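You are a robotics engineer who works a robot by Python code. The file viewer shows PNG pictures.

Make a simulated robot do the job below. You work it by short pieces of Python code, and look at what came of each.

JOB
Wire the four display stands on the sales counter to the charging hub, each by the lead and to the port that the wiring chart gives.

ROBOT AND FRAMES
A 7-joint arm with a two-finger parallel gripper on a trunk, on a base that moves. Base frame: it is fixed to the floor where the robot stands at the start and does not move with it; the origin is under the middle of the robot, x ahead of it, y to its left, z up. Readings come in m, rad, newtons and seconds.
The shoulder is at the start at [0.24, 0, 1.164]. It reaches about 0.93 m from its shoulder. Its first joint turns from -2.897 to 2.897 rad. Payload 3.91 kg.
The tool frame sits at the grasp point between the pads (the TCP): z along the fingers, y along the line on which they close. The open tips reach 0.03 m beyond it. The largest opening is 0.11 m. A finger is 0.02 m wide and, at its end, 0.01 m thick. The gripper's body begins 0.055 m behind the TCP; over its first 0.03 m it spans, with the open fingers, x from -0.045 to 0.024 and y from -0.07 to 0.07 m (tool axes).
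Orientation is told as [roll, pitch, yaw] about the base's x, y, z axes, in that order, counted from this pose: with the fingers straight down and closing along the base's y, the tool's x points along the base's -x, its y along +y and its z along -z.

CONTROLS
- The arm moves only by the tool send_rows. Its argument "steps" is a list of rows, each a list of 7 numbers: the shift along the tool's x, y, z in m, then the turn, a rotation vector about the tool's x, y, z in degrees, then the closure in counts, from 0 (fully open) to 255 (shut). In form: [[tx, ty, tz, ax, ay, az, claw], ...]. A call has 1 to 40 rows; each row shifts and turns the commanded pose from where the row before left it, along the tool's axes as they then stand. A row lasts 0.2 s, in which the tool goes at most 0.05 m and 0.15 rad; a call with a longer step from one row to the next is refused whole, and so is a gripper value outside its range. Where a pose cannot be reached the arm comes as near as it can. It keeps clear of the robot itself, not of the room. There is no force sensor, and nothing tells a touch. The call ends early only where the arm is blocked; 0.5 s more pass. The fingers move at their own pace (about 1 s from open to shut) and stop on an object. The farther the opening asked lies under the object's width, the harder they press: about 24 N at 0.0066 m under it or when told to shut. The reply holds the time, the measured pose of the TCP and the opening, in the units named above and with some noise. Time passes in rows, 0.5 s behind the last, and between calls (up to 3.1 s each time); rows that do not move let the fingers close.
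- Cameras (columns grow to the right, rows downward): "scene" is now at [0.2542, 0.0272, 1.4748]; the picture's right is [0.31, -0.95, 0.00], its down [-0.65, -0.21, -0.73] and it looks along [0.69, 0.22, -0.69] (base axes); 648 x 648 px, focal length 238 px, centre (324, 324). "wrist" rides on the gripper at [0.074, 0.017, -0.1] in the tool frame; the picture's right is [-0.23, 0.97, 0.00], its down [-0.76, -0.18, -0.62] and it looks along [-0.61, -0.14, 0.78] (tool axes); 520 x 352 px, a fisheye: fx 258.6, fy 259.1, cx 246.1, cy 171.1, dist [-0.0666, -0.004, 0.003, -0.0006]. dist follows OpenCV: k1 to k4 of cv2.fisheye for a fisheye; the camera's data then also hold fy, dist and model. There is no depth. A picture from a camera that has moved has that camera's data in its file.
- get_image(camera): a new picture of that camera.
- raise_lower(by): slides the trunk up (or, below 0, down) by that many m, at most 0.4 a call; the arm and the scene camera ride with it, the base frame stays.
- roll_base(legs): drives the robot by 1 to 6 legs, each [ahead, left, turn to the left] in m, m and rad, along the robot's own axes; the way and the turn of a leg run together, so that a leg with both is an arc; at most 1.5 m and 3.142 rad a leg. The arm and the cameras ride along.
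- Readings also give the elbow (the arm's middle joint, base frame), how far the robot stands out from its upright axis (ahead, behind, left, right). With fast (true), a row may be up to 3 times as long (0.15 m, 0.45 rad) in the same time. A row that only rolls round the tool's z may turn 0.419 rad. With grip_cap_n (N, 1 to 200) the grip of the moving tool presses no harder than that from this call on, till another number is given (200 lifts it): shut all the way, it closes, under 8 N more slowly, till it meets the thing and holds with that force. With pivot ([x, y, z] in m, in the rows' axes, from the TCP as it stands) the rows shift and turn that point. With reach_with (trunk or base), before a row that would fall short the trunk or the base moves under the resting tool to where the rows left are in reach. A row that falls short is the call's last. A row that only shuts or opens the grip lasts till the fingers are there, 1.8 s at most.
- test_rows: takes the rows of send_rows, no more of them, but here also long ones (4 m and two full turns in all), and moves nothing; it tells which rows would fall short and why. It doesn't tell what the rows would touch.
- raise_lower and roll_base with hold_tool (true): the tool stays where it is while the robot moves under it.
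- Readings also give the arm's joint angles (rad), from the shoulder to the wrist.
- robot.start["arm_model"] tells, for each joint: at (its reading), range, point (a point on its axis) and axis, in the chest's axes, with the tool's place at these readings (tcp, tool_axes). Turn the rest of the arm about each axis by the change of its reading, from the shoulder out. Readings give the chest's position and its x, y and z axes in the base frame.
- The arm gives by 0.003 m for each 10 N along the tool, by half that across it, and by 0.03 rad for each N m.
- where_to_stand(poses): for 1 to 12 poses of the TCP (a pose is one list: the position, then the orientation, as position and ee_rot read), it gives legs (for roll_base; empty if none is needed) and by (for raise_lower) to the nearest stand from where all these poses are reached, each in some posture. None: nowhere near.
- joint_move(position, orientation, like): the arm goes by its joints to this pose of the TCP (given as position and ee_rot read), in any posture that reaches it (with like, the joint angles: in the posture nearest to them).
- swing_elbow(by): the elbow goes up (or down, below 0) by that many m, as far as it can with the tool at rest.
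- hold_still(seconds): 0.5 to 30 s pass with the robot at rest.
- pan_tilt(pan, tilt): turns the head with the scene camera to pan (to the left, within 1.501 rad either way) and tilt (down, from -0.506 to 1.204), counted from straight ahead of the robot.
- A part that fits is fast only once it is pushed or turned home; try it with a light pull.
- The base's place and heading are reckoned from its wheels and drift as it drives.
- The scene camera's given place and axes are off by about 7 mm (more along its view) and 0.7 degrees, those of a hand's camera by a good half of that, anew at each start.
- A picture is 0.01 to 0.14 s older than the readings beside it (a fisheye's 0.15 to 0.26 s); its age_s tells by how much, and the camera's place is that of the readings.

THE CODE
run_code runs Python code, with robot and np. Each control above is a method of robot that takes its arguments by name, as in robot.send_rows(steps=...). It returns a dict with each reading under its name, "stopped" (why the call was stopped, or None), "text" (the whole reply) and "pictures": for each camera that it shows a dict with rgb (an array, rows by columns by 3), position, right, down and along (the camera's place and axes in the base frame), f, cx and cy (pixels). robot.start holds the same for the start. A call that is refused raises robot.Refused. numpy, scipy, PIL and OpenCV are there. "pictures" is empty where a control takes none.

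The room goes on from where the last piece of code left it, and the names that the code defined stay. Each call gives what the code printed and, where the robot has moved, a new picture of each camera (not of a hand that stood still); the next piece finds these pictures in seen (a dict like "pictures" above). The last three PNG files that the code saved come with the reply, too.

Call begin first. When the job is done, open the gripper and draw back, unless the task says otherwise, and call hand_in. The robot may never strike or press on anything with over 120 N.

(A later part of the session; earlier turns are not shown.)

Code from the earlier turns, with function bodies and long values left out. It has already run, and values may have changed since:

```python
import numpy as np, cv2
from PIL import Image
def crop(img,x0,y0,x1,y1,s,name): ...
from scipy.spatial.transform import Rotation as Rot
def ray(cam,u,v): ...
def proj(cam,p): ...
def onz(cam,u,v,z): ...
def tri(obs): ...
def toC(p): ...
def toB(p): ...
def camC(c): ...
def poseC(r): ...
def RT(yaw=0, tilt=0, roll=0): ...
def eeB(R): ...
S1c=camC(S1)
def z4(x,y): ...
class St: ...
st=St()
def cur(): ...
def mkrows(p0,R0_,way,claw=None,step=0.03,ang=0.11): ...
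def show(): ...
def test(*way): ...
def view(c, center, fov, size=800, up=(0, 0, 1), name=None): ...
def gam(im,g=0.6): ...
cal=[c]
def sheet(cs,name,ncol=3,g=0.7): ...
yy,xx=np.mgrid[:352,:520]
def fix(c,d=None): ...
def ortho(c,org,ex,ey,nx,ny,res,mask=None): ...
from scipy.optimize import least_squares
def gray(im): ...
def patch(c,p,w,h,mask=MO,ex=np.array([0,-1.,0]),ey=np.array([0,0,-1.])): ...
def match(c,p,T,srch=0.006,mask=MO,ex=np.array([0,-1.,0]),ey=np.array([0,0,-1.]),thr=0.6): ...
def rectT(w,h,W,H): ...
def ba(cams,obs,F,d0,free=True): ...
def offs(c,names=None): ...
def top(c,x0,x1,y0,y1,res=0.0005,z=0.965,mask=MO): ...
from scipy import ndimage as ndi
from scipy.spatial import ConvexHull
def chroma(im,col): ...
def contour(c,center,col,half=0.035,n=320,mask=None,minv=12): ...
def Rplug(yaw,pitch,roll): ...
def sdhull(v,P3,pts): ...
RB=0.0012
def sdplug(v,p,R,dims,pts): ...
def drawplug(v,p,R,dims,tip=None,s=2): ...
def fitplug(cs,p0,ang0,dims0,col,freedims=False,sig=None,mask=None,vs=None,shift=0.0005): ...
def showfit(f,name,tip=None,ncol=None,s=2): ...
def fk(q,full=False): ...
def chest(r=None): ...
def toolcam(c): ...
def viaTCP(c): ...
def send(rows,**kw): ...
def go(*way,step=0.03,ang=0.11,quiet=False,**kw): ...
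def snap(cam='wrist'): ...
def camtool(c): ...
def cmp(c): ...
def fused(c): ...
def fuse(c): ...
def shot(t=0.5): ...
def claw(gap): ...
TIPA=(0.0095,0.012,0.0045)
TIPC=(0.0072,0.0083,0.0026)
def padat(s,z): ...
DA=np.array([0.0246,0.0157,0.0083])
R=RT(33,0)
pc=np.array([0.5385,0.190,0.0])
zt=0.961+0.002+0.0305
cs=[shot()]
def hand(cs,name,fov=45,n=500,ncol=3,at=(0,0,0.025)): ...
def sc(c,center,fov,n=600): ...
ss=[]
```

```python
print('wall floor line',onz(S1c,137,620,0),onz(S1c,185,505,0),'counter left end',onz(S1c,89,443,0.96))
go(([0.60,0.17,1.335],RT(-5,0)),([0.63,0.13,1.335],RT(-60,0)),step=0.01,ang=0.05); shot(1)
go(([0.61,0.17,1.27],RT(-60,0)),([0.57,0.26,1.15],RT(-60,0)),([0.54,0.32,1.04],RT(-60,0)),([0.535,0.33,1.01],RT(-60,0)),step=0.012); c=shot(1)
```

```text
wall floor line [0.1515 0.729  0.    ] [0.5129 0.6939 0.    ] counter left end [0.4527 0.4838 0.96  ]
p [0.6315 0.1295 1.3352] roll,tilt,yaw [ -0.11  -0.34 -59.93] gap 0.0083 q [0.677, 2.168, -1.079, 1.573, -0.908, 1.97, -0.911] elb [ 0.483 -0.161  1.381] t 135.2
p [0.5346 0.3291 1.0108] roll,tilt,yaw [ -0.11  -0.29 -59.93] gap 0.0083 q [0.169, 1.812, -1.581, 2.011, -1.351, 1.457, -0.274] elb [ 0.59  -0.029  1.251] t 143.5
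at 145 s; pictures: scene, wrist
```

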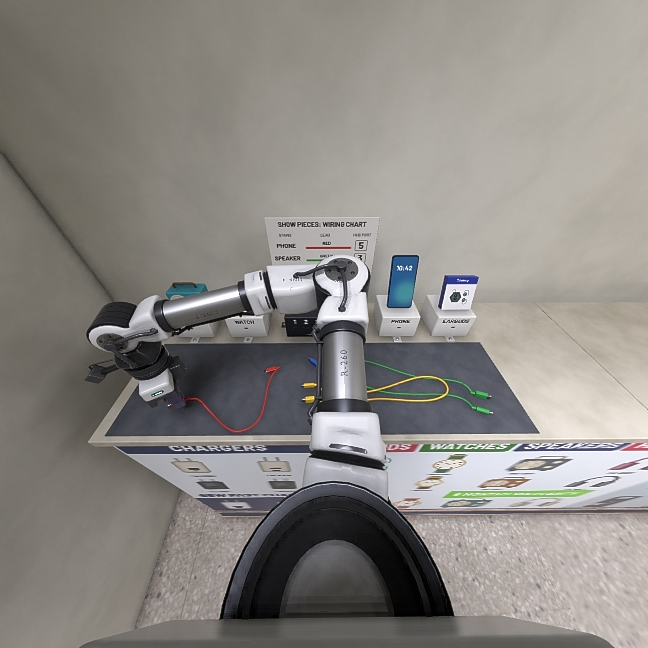

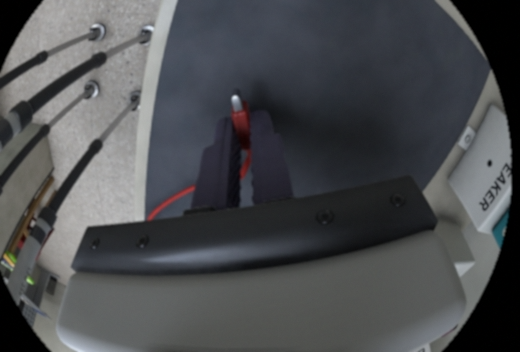

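```python
R=RT(-60,0); yl=R[:,1]; pc=np.array([0.535,0.33,0.0])
go((pc+[0,0,0.994],R),step=0.005)
send([[0,0,0,0,0,0,claw(0.03)]]); cs=[shot()]
go((pc+[0,0,1.02],R),step=0.01,quiet=True); send([[0,0,0,0,0,0,claw(0.06)]]); cs.append(shot())
zt=0.961+0.0105+0.0305
def padat2(s,z): return pc+yl*s+yl*0.03+[0,0,z]
go((padat2(-0.014,1.02),R),(padat2(-0.014,zt),R),step=0.008); cs.append(shot())
for s in (0.008,0.016):
    go((padat2(s,zt),R),step=0.003,quiet=True); cs.append(shot())
go((padat2(0.016,zt+0.025),R),step=0.004); cs.append(shot(1))
ims=[gam(view(fix(c),[0.535,0.33,0.967],45,500)['rgb'],0.7) for c in cs]
Image.fromarray(np.vstack([np.hstack(ims[:3]),np.hstack(ims[3:])])).save('a.png')
```

```text
p [0.5353 0.3298 0.9955] roll,tilt,yaw [ -0.11  -0.29 -59.93] gap 0.0083 q [0.162, 1.794, -1.613, 2.014, -1.381, 1.435, -0.269] elb [ 0.593 -0.024  1.242] t 145.7
p [0.5467 0.3384 1.0014] roll,tilt,yaw [ -0.11  -0.34 -59.93] gap 0.0608 q [0.147, 1.798, -1.607, 1.958, -1.37, 1.449, -0.307] elb [ 0.594 -0.018  1.24 ] t 151.2
p [0.5738 0.3531 1.0275] roll,tilt,yaw [ -0.06  -0.29 -59.82] gap 0.0608 q [0.117, 1.819, -1.578, 1.845, -1.33, 1.494, -0.384] elb [ 0.591 -0.01   1.251] t 157.3
at 158 s; pictures: scene, wrist, a.png
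```

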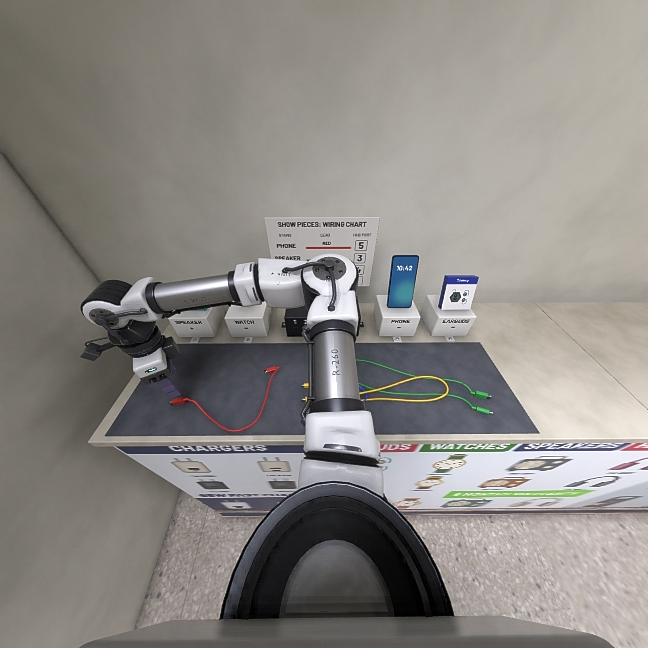

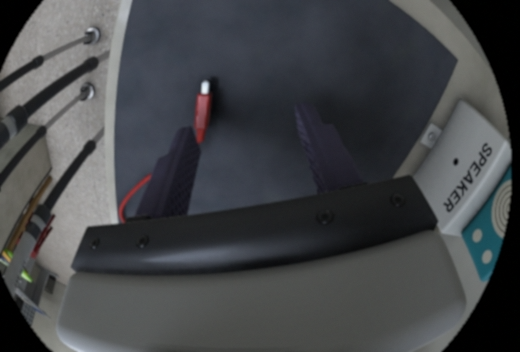

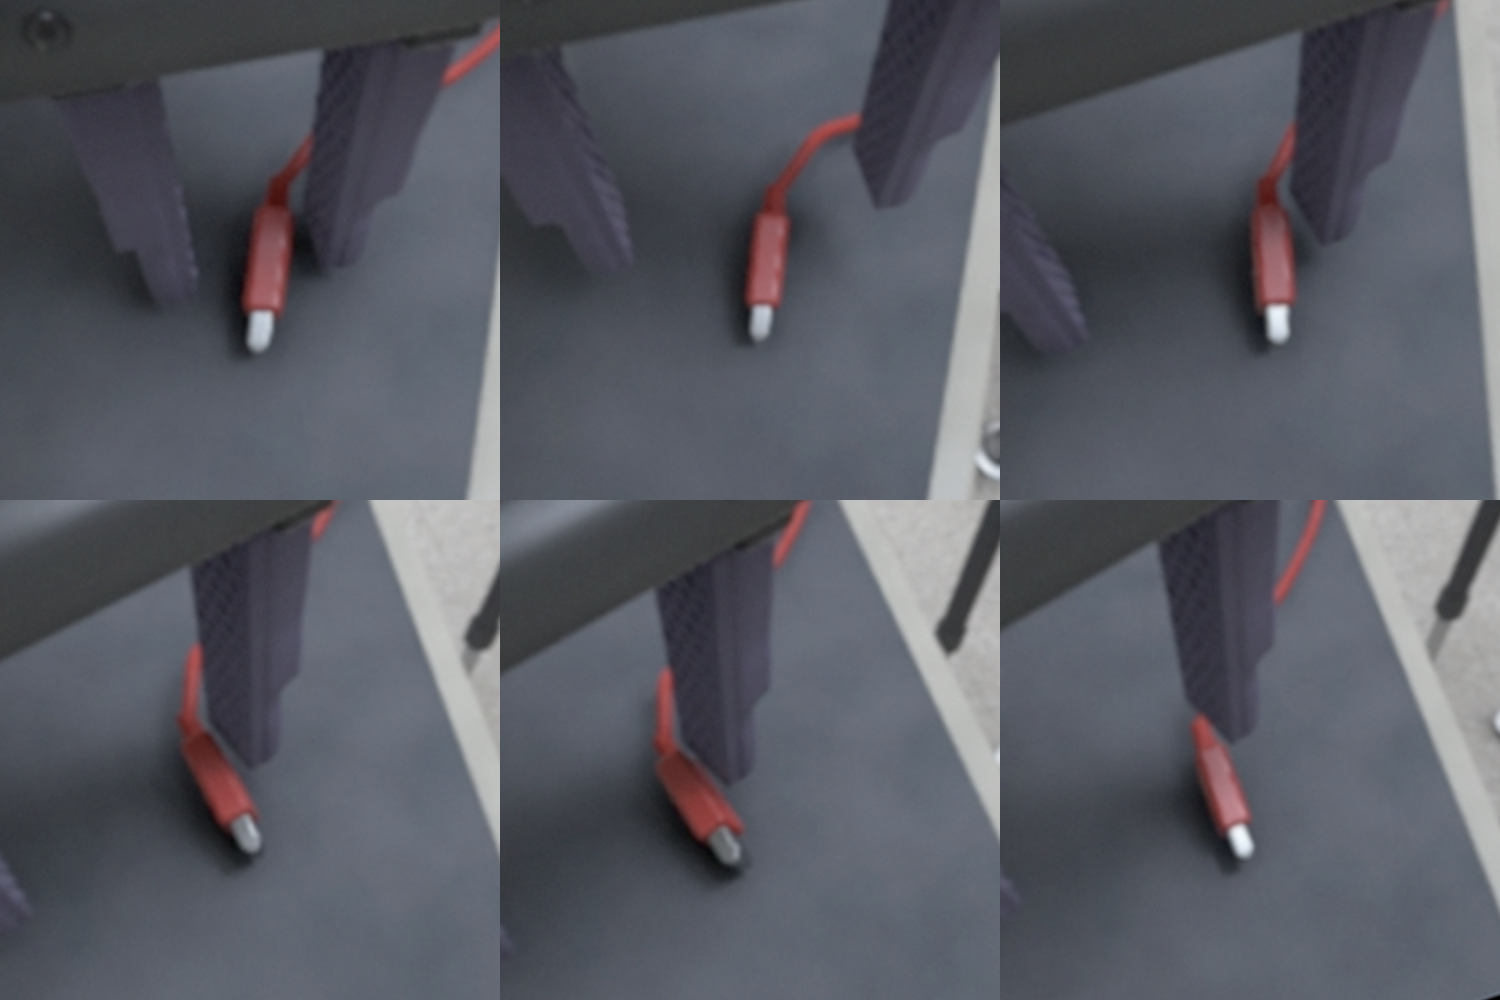

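```python
def fpose():
    c=fuse(snap()); return c['fp'],c['fR']
R=RT(-60,0)
go(([0.62,0.30,1.02],R,claw(0.02)),([0.62,0.30,0.997],R),step=0.01,quiet=True)
for z in np.arange(0.996,0.9875,-0.001):
    go(([0.62,0.30,z],R),quiet=True); p,_=fpose(); print(round(z,4),p,round((p[2]-z)*1000,2),st.r['position'][2])
    if p[2]-z>0.0028: break
go(([0.62,0.30,1.03],R),step=0.01)
```

```text
0.996 [0.6192 0.2997 0.9958] -0.23 0.996
0.995 [0.6195 0.3006 0.9942] -0.78 0.995
0.994 [0.6195 0.2998 0.9942] 0.2 0.9949
0.993 [0.6188 0.3004 0.9926] -0.37 0.9929
0.992 [0.6194 0.3005 0.9912] -0.82 0.9911
0.991 [0.6195 0.3    0.9906] -0.38 0.991
0.99 [0.6194 0.2992 0.9893] -0.69 0.9897
0.989 [0.6195 0.2999 0.9898] 0.84 0.9905
0.988 [0.6195 0.3008 0.988 ] -0.03 0.988
p [0.6199 0.3004 1.0324] roll,tilt,yaw [ -0.23  -0.34 -59.87] gap 0.0608 q [0.264, 1.815, -1.566, 1.847, -1.328, 1.508, -0.527] elb [ 0.587 -0.061  1.251] t 166.4
at 166 s; pictures: scene, wrist
```

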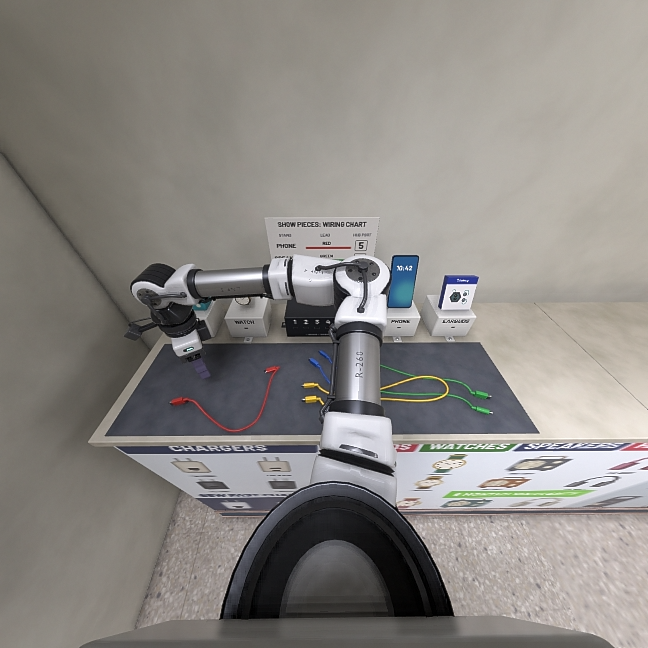

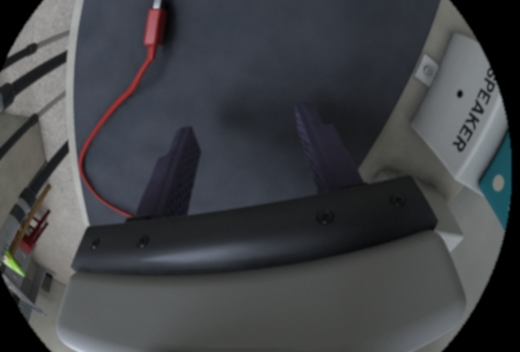

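```python
def mkrows(p0,R0_,way,claw=None,step=0.03,ang=0.11):
    rows=[];p=np.array(p0,float);R=R0_.copy();c=st.claw
    for w in way:
        p1=np.array(w[0],float);R1=w[1] if w[1] is not None else R
        c0=c
        if len(w)>2: c=w[2]
        rv=Rot.from_matrix(R.T@R1).as_rotvec()
        n=int(max(1,np.ceil(np.linalg.norm(p1-p)/step-1e-6),np.ceil(np.linalg.norm(rv)/ang-1e-6)))
        dp=(p1-p)/n;dR=Rot.from_rotvec(rv/n).as_matrix()
        for i in range(n):
            rows.append([float(x) for x in list(R.T@dp)+list(np.degrees(rv/n))]+[c])
            p=p+dp;R=R@dR
    return rows
seq=st.log[-9:]
def track(a,b,u,v,h=14):
    A=gray(a['rgb']);B=gray(b['rgb'])
    p,stt,e=cv2.calcOpticalFlowPyrLK(A.astype(np.uint8),B.astype(np.uint8),np.float32([[[u,v]]]),None,winSize=(2*h+1,2*h+1),maxLevel=2,criteria=(3,50,0.001))
    return p[0,0]-[u,v]
Image.fromarray(np.hstack([seq[0]['rgb'],seq[-1]['rgb']])).save('a.png')
c0=fix(fuse(seq[0])); u,v=proj(c0,[0.757,0.385,0.996]); print(u,v)
for c in seq: print(round(c['cp'][2],4),track(seq[0],c,u,v,20),track(seq[0],c,85,170,20), proj(fix(fuse(c)),[0.757,0.385,0.996])-[u,v])
```

```text
482.84817281680535 111.23180928995089
0.996 [0. 0.] [0. 0.] [0. 0.]
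0.995 [0.5573 0.9396] [-0.5448  0.9743] [0.8128 2.0129]
0.994 [1.1648 1.9676] [-1.0984  1.7125] [1.1266 0.8628]
0.993 [1.7014 3.0093] [-1.5011  2.2244] [2.5032 3.4282]
0.992 [2.2941 4.0487] [-1.9558  2.6718] [3.2794 4.3253]
0.991 [2.7403 5.2109] [-2.506   3.4255] [4.0964 3.9333]
0.99 [3.2673 6.4275] [-2.9265  3.9146] [5.6513 4.3045]
0.989 [3.1662 9.4591] [-3.5867  3.8171] [4.7346 4.3418]
0.988 [3.629  7.7581] [-3.3154  4.3047] [5.8767 6.8312]
at 166 s; pictures: a.png
```

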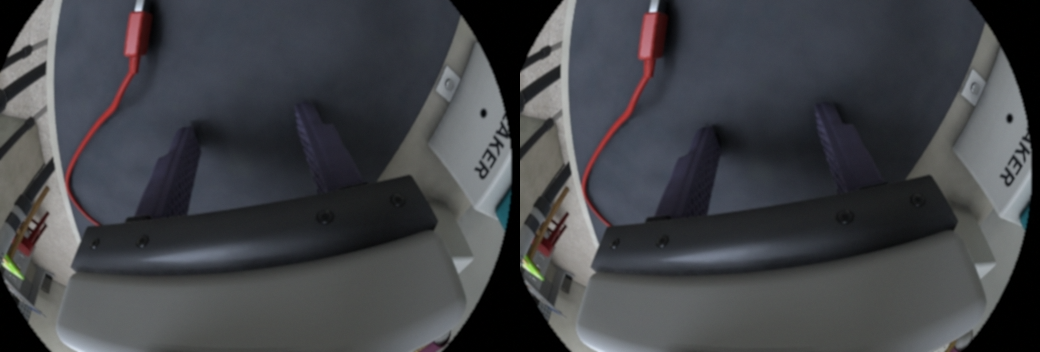

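```python
ZM=0.959; TIP=0.0305
SY=dict(speaker=0.381,watch=0.221,phone=-0.224,earbuds=-0.380)
SV={}
go(([0.62,0.34,1.05],RT(-20,10),0),quiet=True)
for n in ('speaker','watch'):
    y=SY[n]; SV[n]=[]
    for p,R in [([0.68,y+0.03,1.03],RT(-25,30)),([0.705,y-0.015,1.02],RT(0,42)),([0.70,y-0.015,1.06],RT(0,25)),([0.68,y-0.05,1.03],RT(25,30))]:
        if not go((p,R),quiet=True): break
        SV[n].append(shot())
    show()
ims=[gam(ortho(fix(c),[0.759,SY[n]+0.07,1.06],[0,-1,0],[0,0,-1],375,300,0.14/375),0.9) for n in SV for c in SV[n]]
Image.fromarray(np.vstack([np.hstack(ims[:4]),np.hstack(ims[4:])])).save('a.png')
```

```text
p [0.6787 0.3301 1.0306] roll,tilt,yaw [ 0.17 29.68 25.04] gap 0.1096 q [0.293, 1.871, -1.649, 1.981, -1.833, 1.227, -1.798] elb [ 0.581 -0.071  1.267] t 175.6
p [0.6789 0.1696 1.03  ] roll,tilt,yaw [ 0.06 30.02 24.87] gap 0.1096 q [0.784, 1.824, -1.562, 2.262, -1.85, 1.169, -1.986] elb [ 0.511 -0.224  1.255] t 183.7
at 184 s; pictures: scene, wrist, a.png
```

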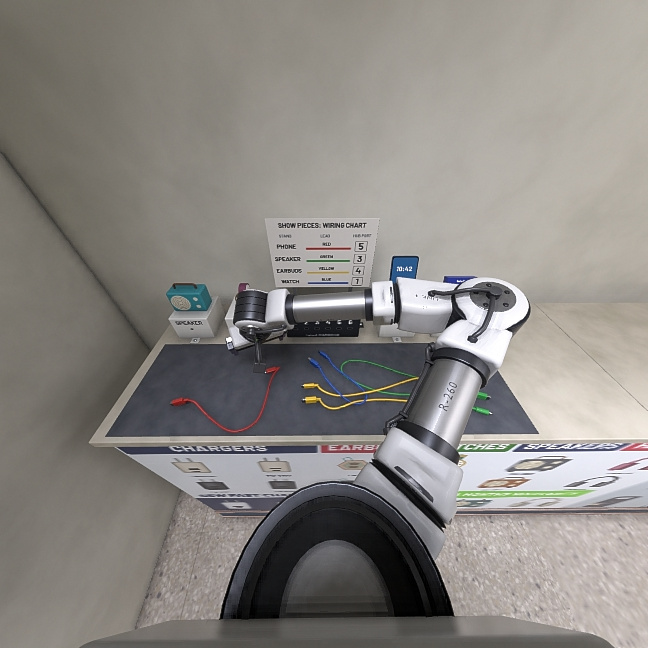

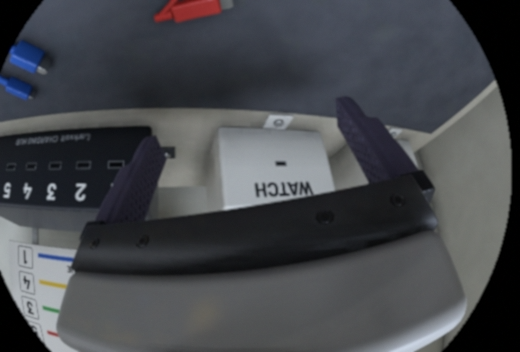

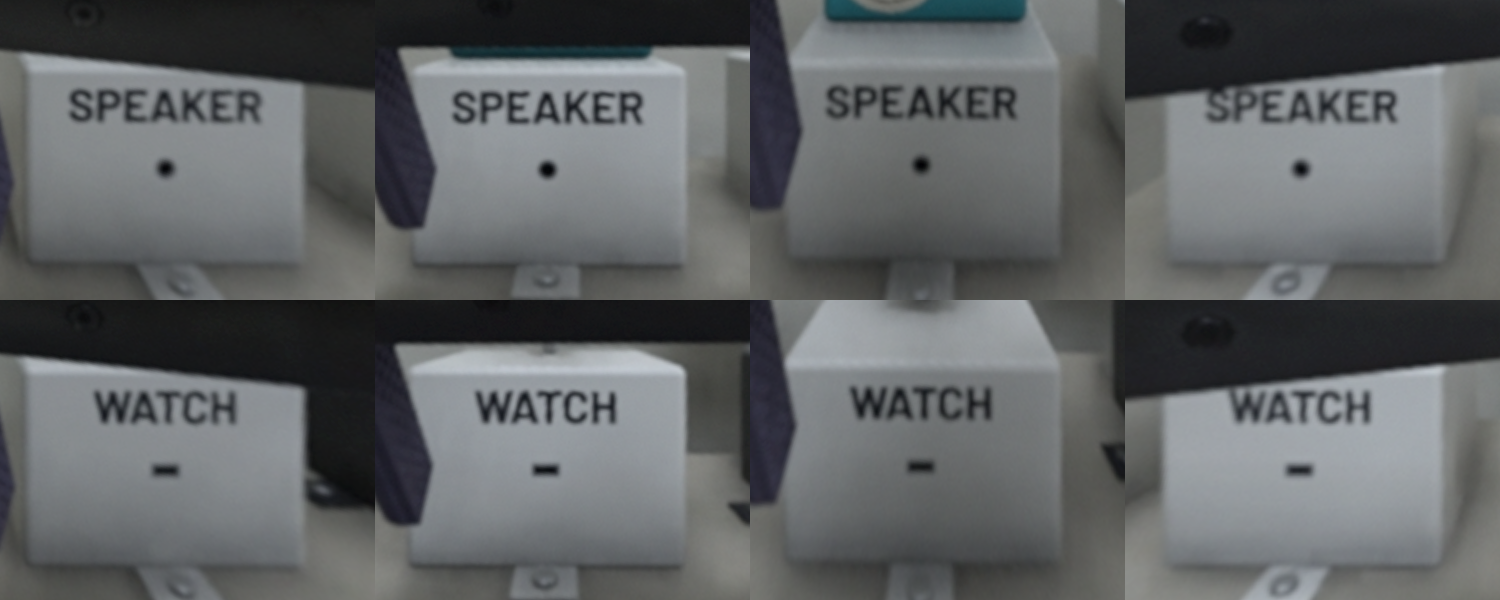

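```python
DC=np.array([0.0225,0.0118,0.0062])
def gmask(gap):
    # mask of the gripper in the wrist picture for an opening
    tc=toolcam(cal[0]); m=np.zeros((352,520),np.uint8)
    cv2.fillPoly(m,[np.array([(78,222),(148,218),(250,201),(368,181),(416,170),(436,172),(442,230),(470,310),(470,351),(50,351),(70,265)])],255)
    for s in (1,-1):
        for (z0,z1,t0,t1) in ((-0.055,0.008,0.017,0.014),(0.008,0.031,0.010,0.008)):
            P3=np.array([[x,s*(gap/2+y),z] for x in(-0.0098,0.0098) for z,t in((z0,t0),(z1,t1)) for y in(-0.0003,t)])
            uv=proj(tc,P3); cv2.fillConvexPoly(m,(uv[ConvexHull(uv).vertices]*16).astype(np.int32),255,8,4)
    m[np.hypot(xx-246,yy-171)>258]=255
    return m
def restz(R,dims): return ZM+np.abs(R[2])@(np.array(dims)/2-RB)+RB
def fit2(vs,p0,ang0,dims,sig,rest=True,shift=0.0004,gates=(6,3,1.5,1.0),freedims=False):
    x0=np.concatenate([np.array(p0)*1000,ang0,np.array(dims)*1000,np.zeros(2*len(vs))]); x=x0.copy()
    sg=np.concatenate([sig,[1,1,1] if freedims else [1e-3]*3,[max(shift*1000,1e-3)]*(2*len(vs))])
    for gate in gates:
        sel=[]
        for k,v in enumerate(vs):
            s,dr=sdplug(v,x[:3]/1000,Rplug(*x[3:6]),x[6:9]/1000,v['pts']+x[9+2*k:11+2*k]/v['mm']); sel.append(v['pts'][(abs(s)<gate)&(dr>3.6)])
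        def res(x):
            R=Rplug(*x[3:6])
            return np.concatenate([sdplug(v,x[:3]/1000,R,x[6:9]/1000,q+x[9+2*k:11+2*k]/v['mm'])[0] for k,(v,q) in enumerate(zip(vs,sel)) if len(q)]+[(x-x0)/sg*0.6]+([np.ones(16)*(x[2]-1000*restz(R,x[6:9]/1000))*0.3] if rest else []))
        s=least_squares(res,x,loss='soft_l1',f_scale=0.4,x_scale=np.minimum(sg,1)); x=s.x
    n=sum(len(q) for q in sel); r_=s.fun[:n]
    return dict(p=x[:3]/1000,ang=x[3:6],dims=x[6:9]/1000,sh=x[9:],rms=r_.std(),n=n,vs=vs,R=Rplug(*x[3:6]),score=np.exp(-(r_/0.3)**2).sum())
def blob(c,p0,col,rad=0.02):
    res=0.0004;h=0.05
    im,mk=ortho(fix(c),[p0[0]+h,p0[1]+h,ZM+0.007],[0,-1,0],[-1,0,0],250,250,res,gmask(c['gap']))
    ch=cv2.GaussianBlur(chroma(im,col),(0,0),1); ch-=np.median(ch); b=((ch>0.35*ch.max())&(mk==0)).astype(np.uint8)
    dt=cv2.distanceTransform(b,cv2.DIST_L2,5); j,i=np.mgrid[:250,:250]; dt2=dt*(np.hypot(i-125,j-125)*res<rad)
    m=dt2.max(); lab,n=ndi.label(dt>max(0.72*m,0.0026/res)); l=lab[np.unravel_index(dt2.argmax(),dt.shape)]
    jj,ii=np.nonzero(lab==l); P2=np.stack([p0[0]+h-jj*res,p0[1]+h-ii*res],1); w,V=np.linalg.eigh(np.cov(P2.T))
    return P2.mean(0),np.degrees(np.arctan2(V[1,1],V[0,1]))
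def wrap(a): return (a+180)%360-180
def locate(cs,p0,h0,col,dims,rolls=(60,90,120),name='a.png',tip=None,auto=True,**kw):
    if auto:
        q,h=blob(cs[0],p0,col); h=h0+(wrap(2*(h-h0))/2)
    else: q,h=p0,h0
    p=np.array([q[0],q[1],ZM+0.007]); vs=[contour(c,p,col,mask=gmask(c['gap'])) for c in cs]
    fs=[fit2(vs,p,[h,0,r_],dims,[10,10,10,30,4,60],**kw) for r_ in rolls]
    f=max(fs,key=lambda f:f['score']); showfit(f,name,tip or (TIPA if dims[1]>0.014 else TIPC),ncol=len(cs),s=1); print([(round(g['ang'][2]),round(g['score'])) for g in fs])
    return f
def look(p,yaw,tilt=5,back=0.035,z=1.02,lat=0.0,cl=0):
    R=RT(yaw,tilt); h=np.array([np.cos(np.radians(yaw)),np.sin(np.radians(yaw)),0]); l=np.array([-h[1],h[0],0])
    q=np.array([p[0],p[1],z])+h*(back-0.035)+l*(lat-0.012)
    if not go((q,R,cl),quiet=True): raise Exception('stopped')
    return shot()
s=snap('scene'); pA=onz(s,178,401,0.967); pC=onz(s,271,370,0.965); print(pA,pC)
cs=[look(pC,0,lat=0.0),look(pC,-50,tilt=15),look(pC,40,tilt=15)]
fC=locate(cs,pC,-50,'r',DC,name='b.png',freedims=True)
cs=[look(pA,-30,z=1.03),look(pA,-75,tilt=10)]
fA=locate(cs,pA,105,'r',DA); show()
```

```text
[0.5431 0.3378 0.967 ] [0.6309 0.135  0.965 ]
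{'p': array([0.6378, 0.1376, 0.9648]), 'ang': array([-71.9566,   1.0179, 157.6681]), 'dims': array([0.0302, 0.0092, 0.0095]), 'sh': array([ 0.1841,  0.0767,  0.093 , -0.0396, -0.1835, -0.678 ]), 'rms': np.float64(0.3186775075996873), 'n': 515}
[(63, 366), (63, 368), (158, 372)]
{'p': array([0.5452, 0.3425, 0.9698]), 'ang': array([ 97.2761, -15.8072,  93.1212]), 'dims': array([0.0246, 0.0157, 0.0083]), 'sh': array([-0.0125,  0.256 , -0.189 , -0.1272]), 'rms': np.float64(0.2527512953169156), 'n': 383}
[(45, 225), (93, 275), (85, 133)]
p [0.5302 0.336  1.0201] roll,tilt,yaw [ -0.46   9.97 -74.54] gap 0.1096 q [0.044, 1.876, -1.634, 1.923, -1.293, 1.585, 0.0] elb [0.584 0.018 1.27 ] t 198.6
at 199 s; pictures: scene, wrist, b.png, a.png
```

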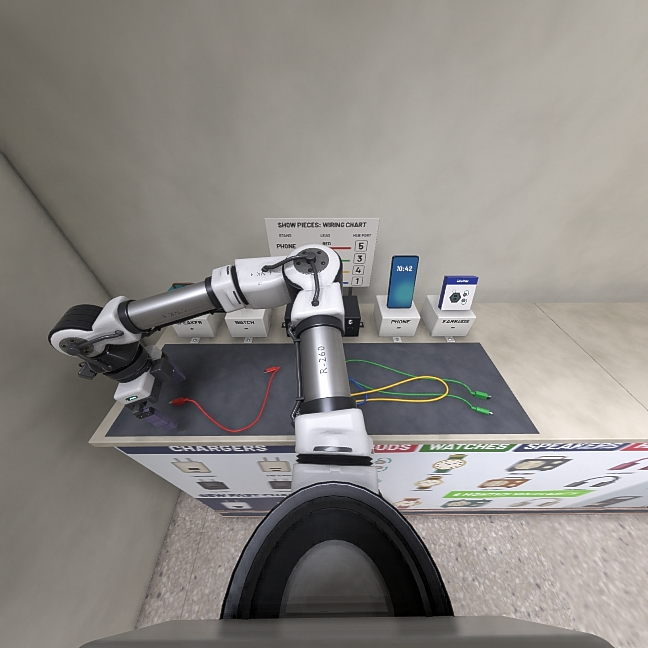

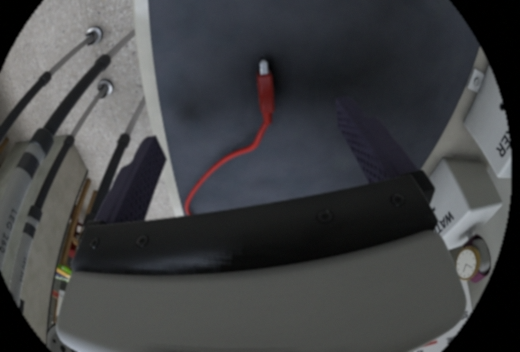

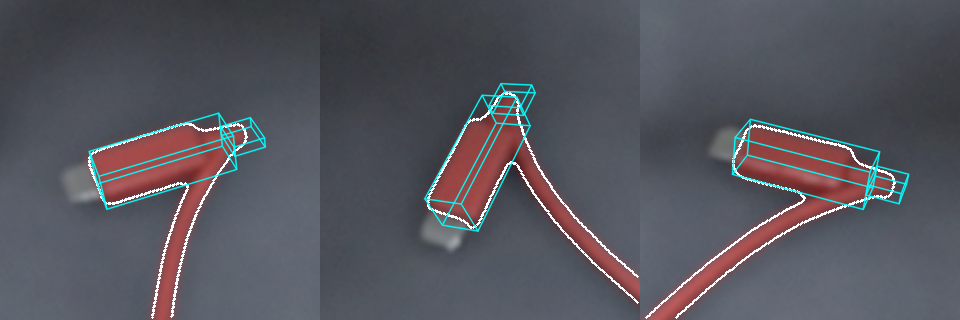

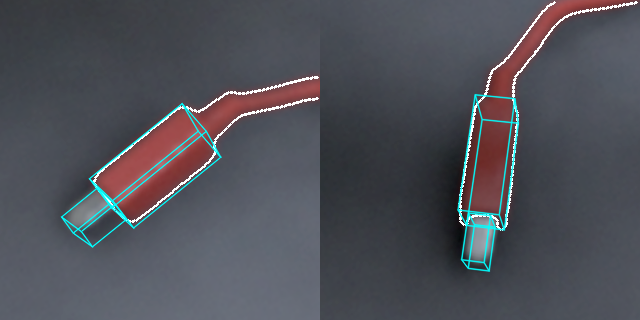

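```python
L=[fuse(c) for c in st.log[-5:]]
ims=[gam(view(fix(c),[0.635,0.137,0.963],40,500)['rgb'],0.7) for c in L[:3]]+[gam(view(fix(c),[0.54,0.315,0.966],45,500)['rgb'],0.7) for c in L[3:]]
ims.append(gam(view(fix(fuse(seq[0])),[0.54,0.315,0.966],45,500)['rgb'],0.7))
Image.fromarray(np.vstack([np.hstack(ims[:3]),np.hstack(ims[3:])])).save('a.png')
fC=locate(L[:3],[0.6365,0.1415],105,'r',DC,rolls=(0,20,-20),name='b.png',freedims=True,auto=False)
```

```text
{'p': array([0.638 , 0.1387, 0.9632]), 'ang': array([109.2357,   2.1342,  -7.9298]), 'dims': array([0.0278, 0.0118, 0.0056]), 'sh': array([ 0.4639,  0.2627, -0.2965,  0.4726,  0.2825, -0.1074]), 'rms': np.float64(0.2716869750438212), 'n': 555}
[(-8, 408), (-8, 408), (-8, 408)]
at 199 s; pictures: a.png, b.png
```

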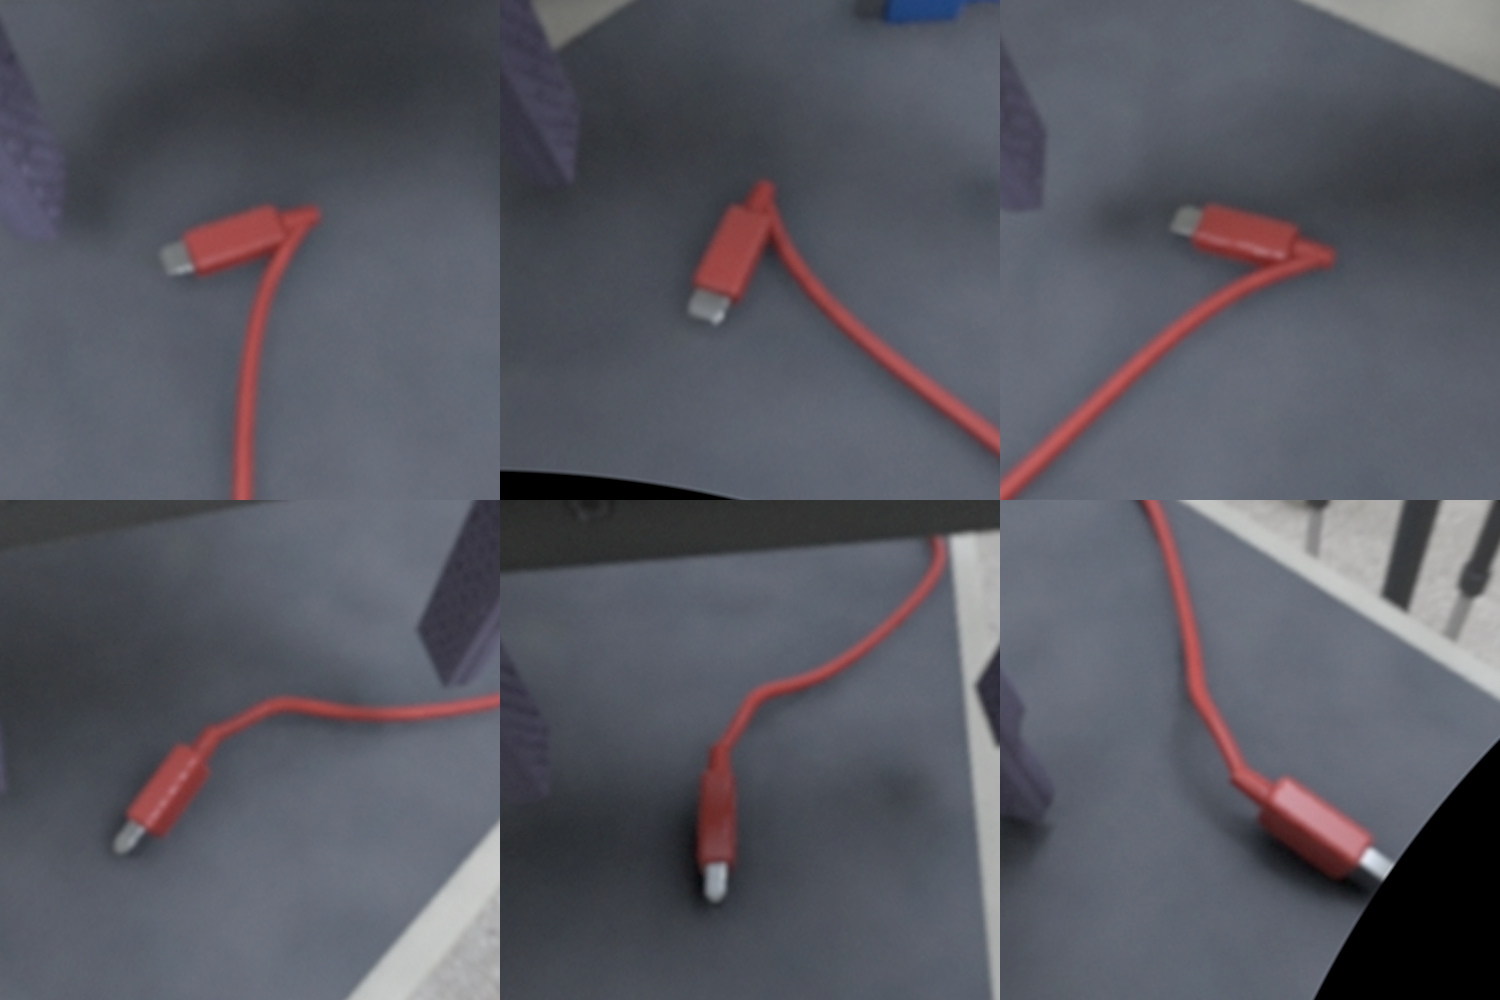

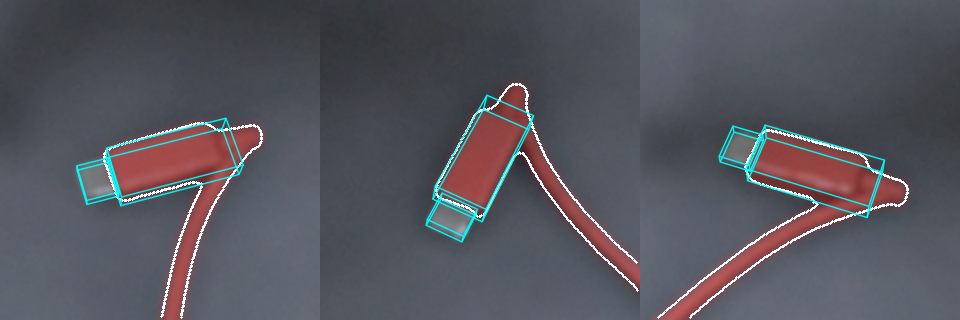

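```python
DC=np.array([0.0215,0.0118,0.0060])
ZT=ZM+TIP
def thin_grab(p,tyaw,gap=0.026,h=0.002,cap=12):
    R=RT(tyaw,0); q=np.array([p[0],p[1],0.0])
    if not go((q+[0,0,1.02],R,claw(gap)),quiet=True): raise Exception('stop')
    shot()
    if not go((q+[0,0,ZT+h],R),step=0.008,quiet=True): raise Exception('stop')
    a=shot(); send([[0,0,0,0,0,0,255]],grip_cap_n=cap); b=shot(); print('gap',st.r['finger_gap']); return [a,b]
cs=thin_grab(fA['p'],-83)
go(([0.545,0.3425,ZT+0.02],RT(-83,0)),step=0.008,quiet=True)
go(([0.59,0.31,ZT+0.02],RT(-135,0)),([0.64,0.25,ZT+0.02],RT(-180,0)),([0.66,0.25,ZT+0.003],RT(-180,0)),step=0.01,ang=0.08); cs.append(shot())
send([[0,0,0,0,0,0,claw(0.026)]]); cs.append(shot())
go(([0.66,0.25,1.025],RT(-180,0)),step=0.01); cs.append(shot())
hand(cs,'a.png')
```

```text
gap 0.0081
p [0.6605 0.2486 0.9925] roll,tilt,yaw [   0.      0.57 -179.39] gap 0.0081 q [0.372, 1.854, -1.709, 1.845, -1.321, 1.368, 1.412] elb [ 0.577 -0.098  1.262] t 210.7
p [0.6608 0.2498 1.0254] roll,tilt,yaw [ -0.06   0.34 179.98] gap 0.0258 q [0.379, 1.897, -1.655, 1.833, -1.267, 1.41, 1.407] elb [ 0.572 -0.097  1.278] t 213.8
at 214 s; pictures: scene, wrist, a.png
```

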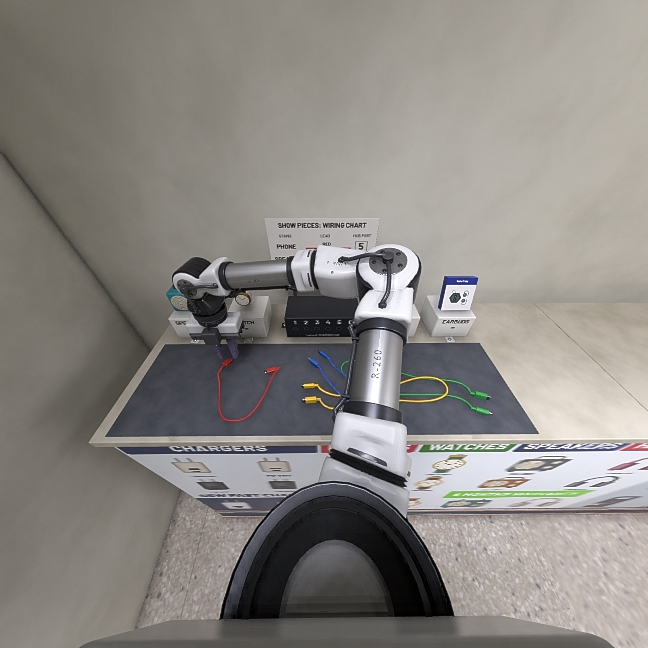

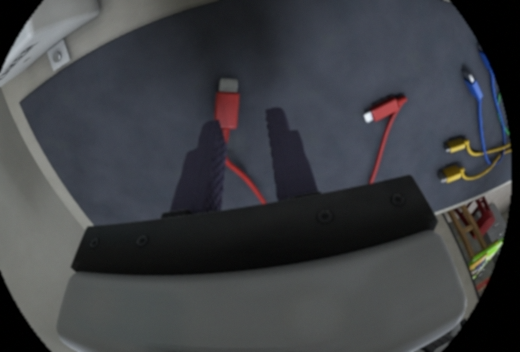

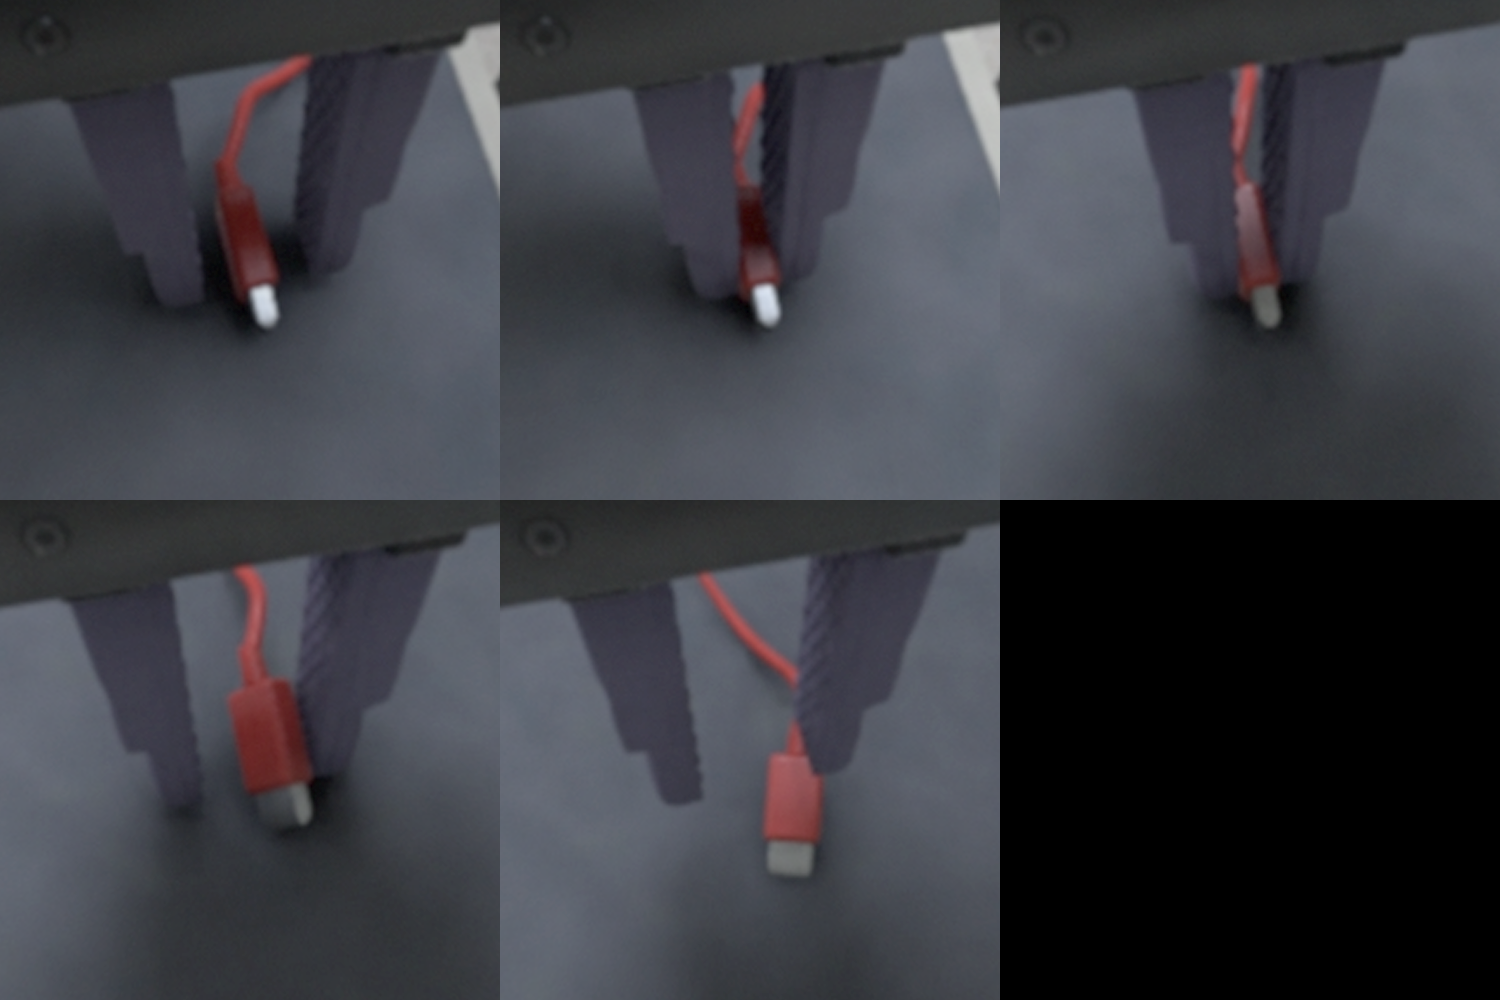

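```python
c0=cs[-1]
go(([0.62,0.25,1.04],RT(-180,0),0),([0.62,0.25,1.04],RT(-90,0)),ang=0.14,quiet=True)
pA=[0.66,0.256]
cs=[look(pA,-50,tilt=10),look(pA,40,tilt=10),look(pA,0,tilt=10)]
fA=locate([cs[2],cs[0],cs[1],c0],pA,0,'r',DA,rolls=(0,20,-20),freedims=True); show()
```

```text
{'p': array([0.6613, 0.2627, 0.9673]), 'ang': array([-18.2344, -18.0707,  -2.4239]), 'dims': array([0.0248, 0.0155, 0.0088]), 'sh': array([ 0.021 ,  0.2556, -0.6039, -0.2988,  0.086 ,  0.5479,  0.2414,  0.5018]), 'rms': np.float64(0.17750929857266726), 'n': 819}
[(0, 647), (0, 647), (-2, 655)]
p [0.6588 0.243  1.0198] roll,tilt,yaw [0.17 9.97 0.29] gap 0.1097 q [0.421, 1.731, -1.529, 1.969, -1.58, 1.539, -1.599] elb [ 0.578 -0.115  1.224] t 226.1
at 226 s; pictures: scene, wrist, a.png
```

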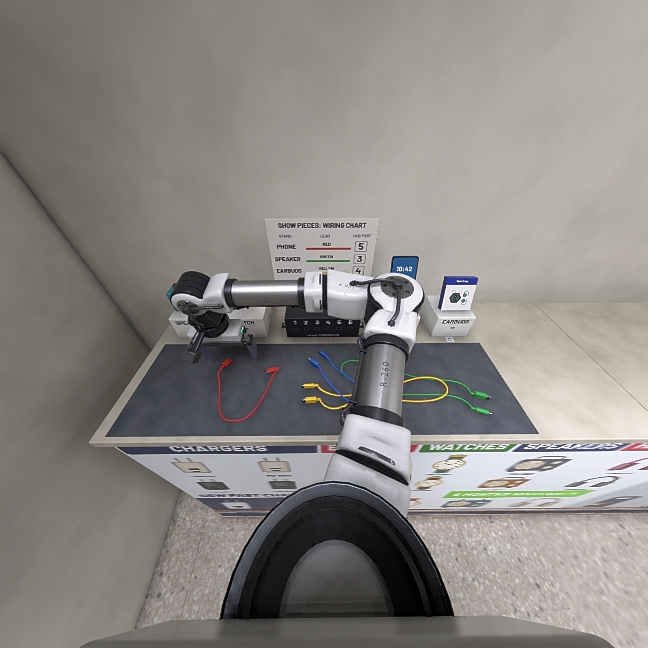

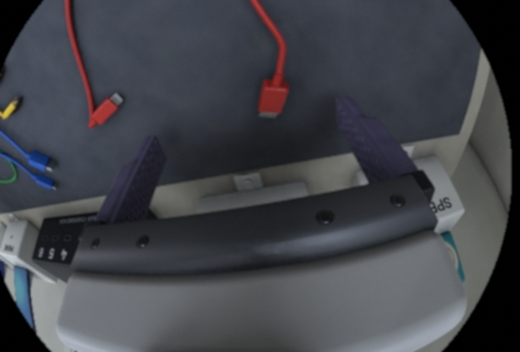

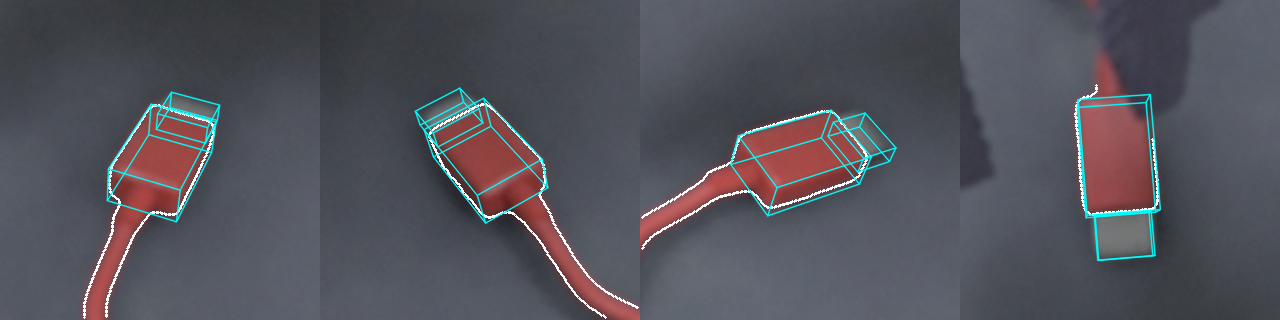

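```python
TAU=20
LOW=TIP*np.cos(np.radians(TAU))+0.0095*np.sin(np.radians(TAU)); FRONT=TIP*np.sin(np.radians(TAU))+0.0095*np.cos(np.radians(TAU))
def hv(y): return np.array([np.cos(np.radians(y)),np.sin(np.radians(y)),0.0])
def wide_grab(f,h=0.004,margin=0.004,gap=None,press=0.001):
    yaw=f['ang'][0]; R=RT(yaw,TAU); d=f['dims']; gap=gap or d[1]+0.009
    q=np.array([f['p'][0],f['p'][1],0])-hv(yaw)*(FRONT-(d[0]/2-margin))
    if not go((q+[0,0,1.02],R,claw(gap)),quiet=True): raise Exception('stop')
    shot()
    go((q+[0,0,ZM+LOW+h],R),step=0.008,quiet=True); cs=[shot()]
    send([[0,0,0,0,0,0,255]],grip_cap_n=3); cs.append(shot(1)); print('light',st.r['finger_gap'])
    if abs(st.r['finger_gap']-d[1])>0.002: print('BAD GAP'); return cs
    go((q+[0,0,ZM+LOW-press],R),step=0.0015,quiet=True); cs.append(shot()); print('pressed',st.r['finger_gap'],cs[-1]['fp'][2]-ZM-LOW)
    send([[0,0,0,0,0,0,255]],grip_cap_n=200); cs.append(shot(1)); print('firm',st.r['finger_gap'])
    go((q+[0,0,ZM+LOW+0.03],R),step=0.005,quiet=True); cs.append(shot()); print('lifted',st.r['finger_gap'])
    return cs
cs=wide_grab(fA); hand(cs,'a.png',fov=30)
```

```text
light 0.0159
pressed 0.0159 -0.0013980518083812135
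firm 0.0149
lifted 0.0149
at 238 s; pictures: scene, wrist, a.png
```

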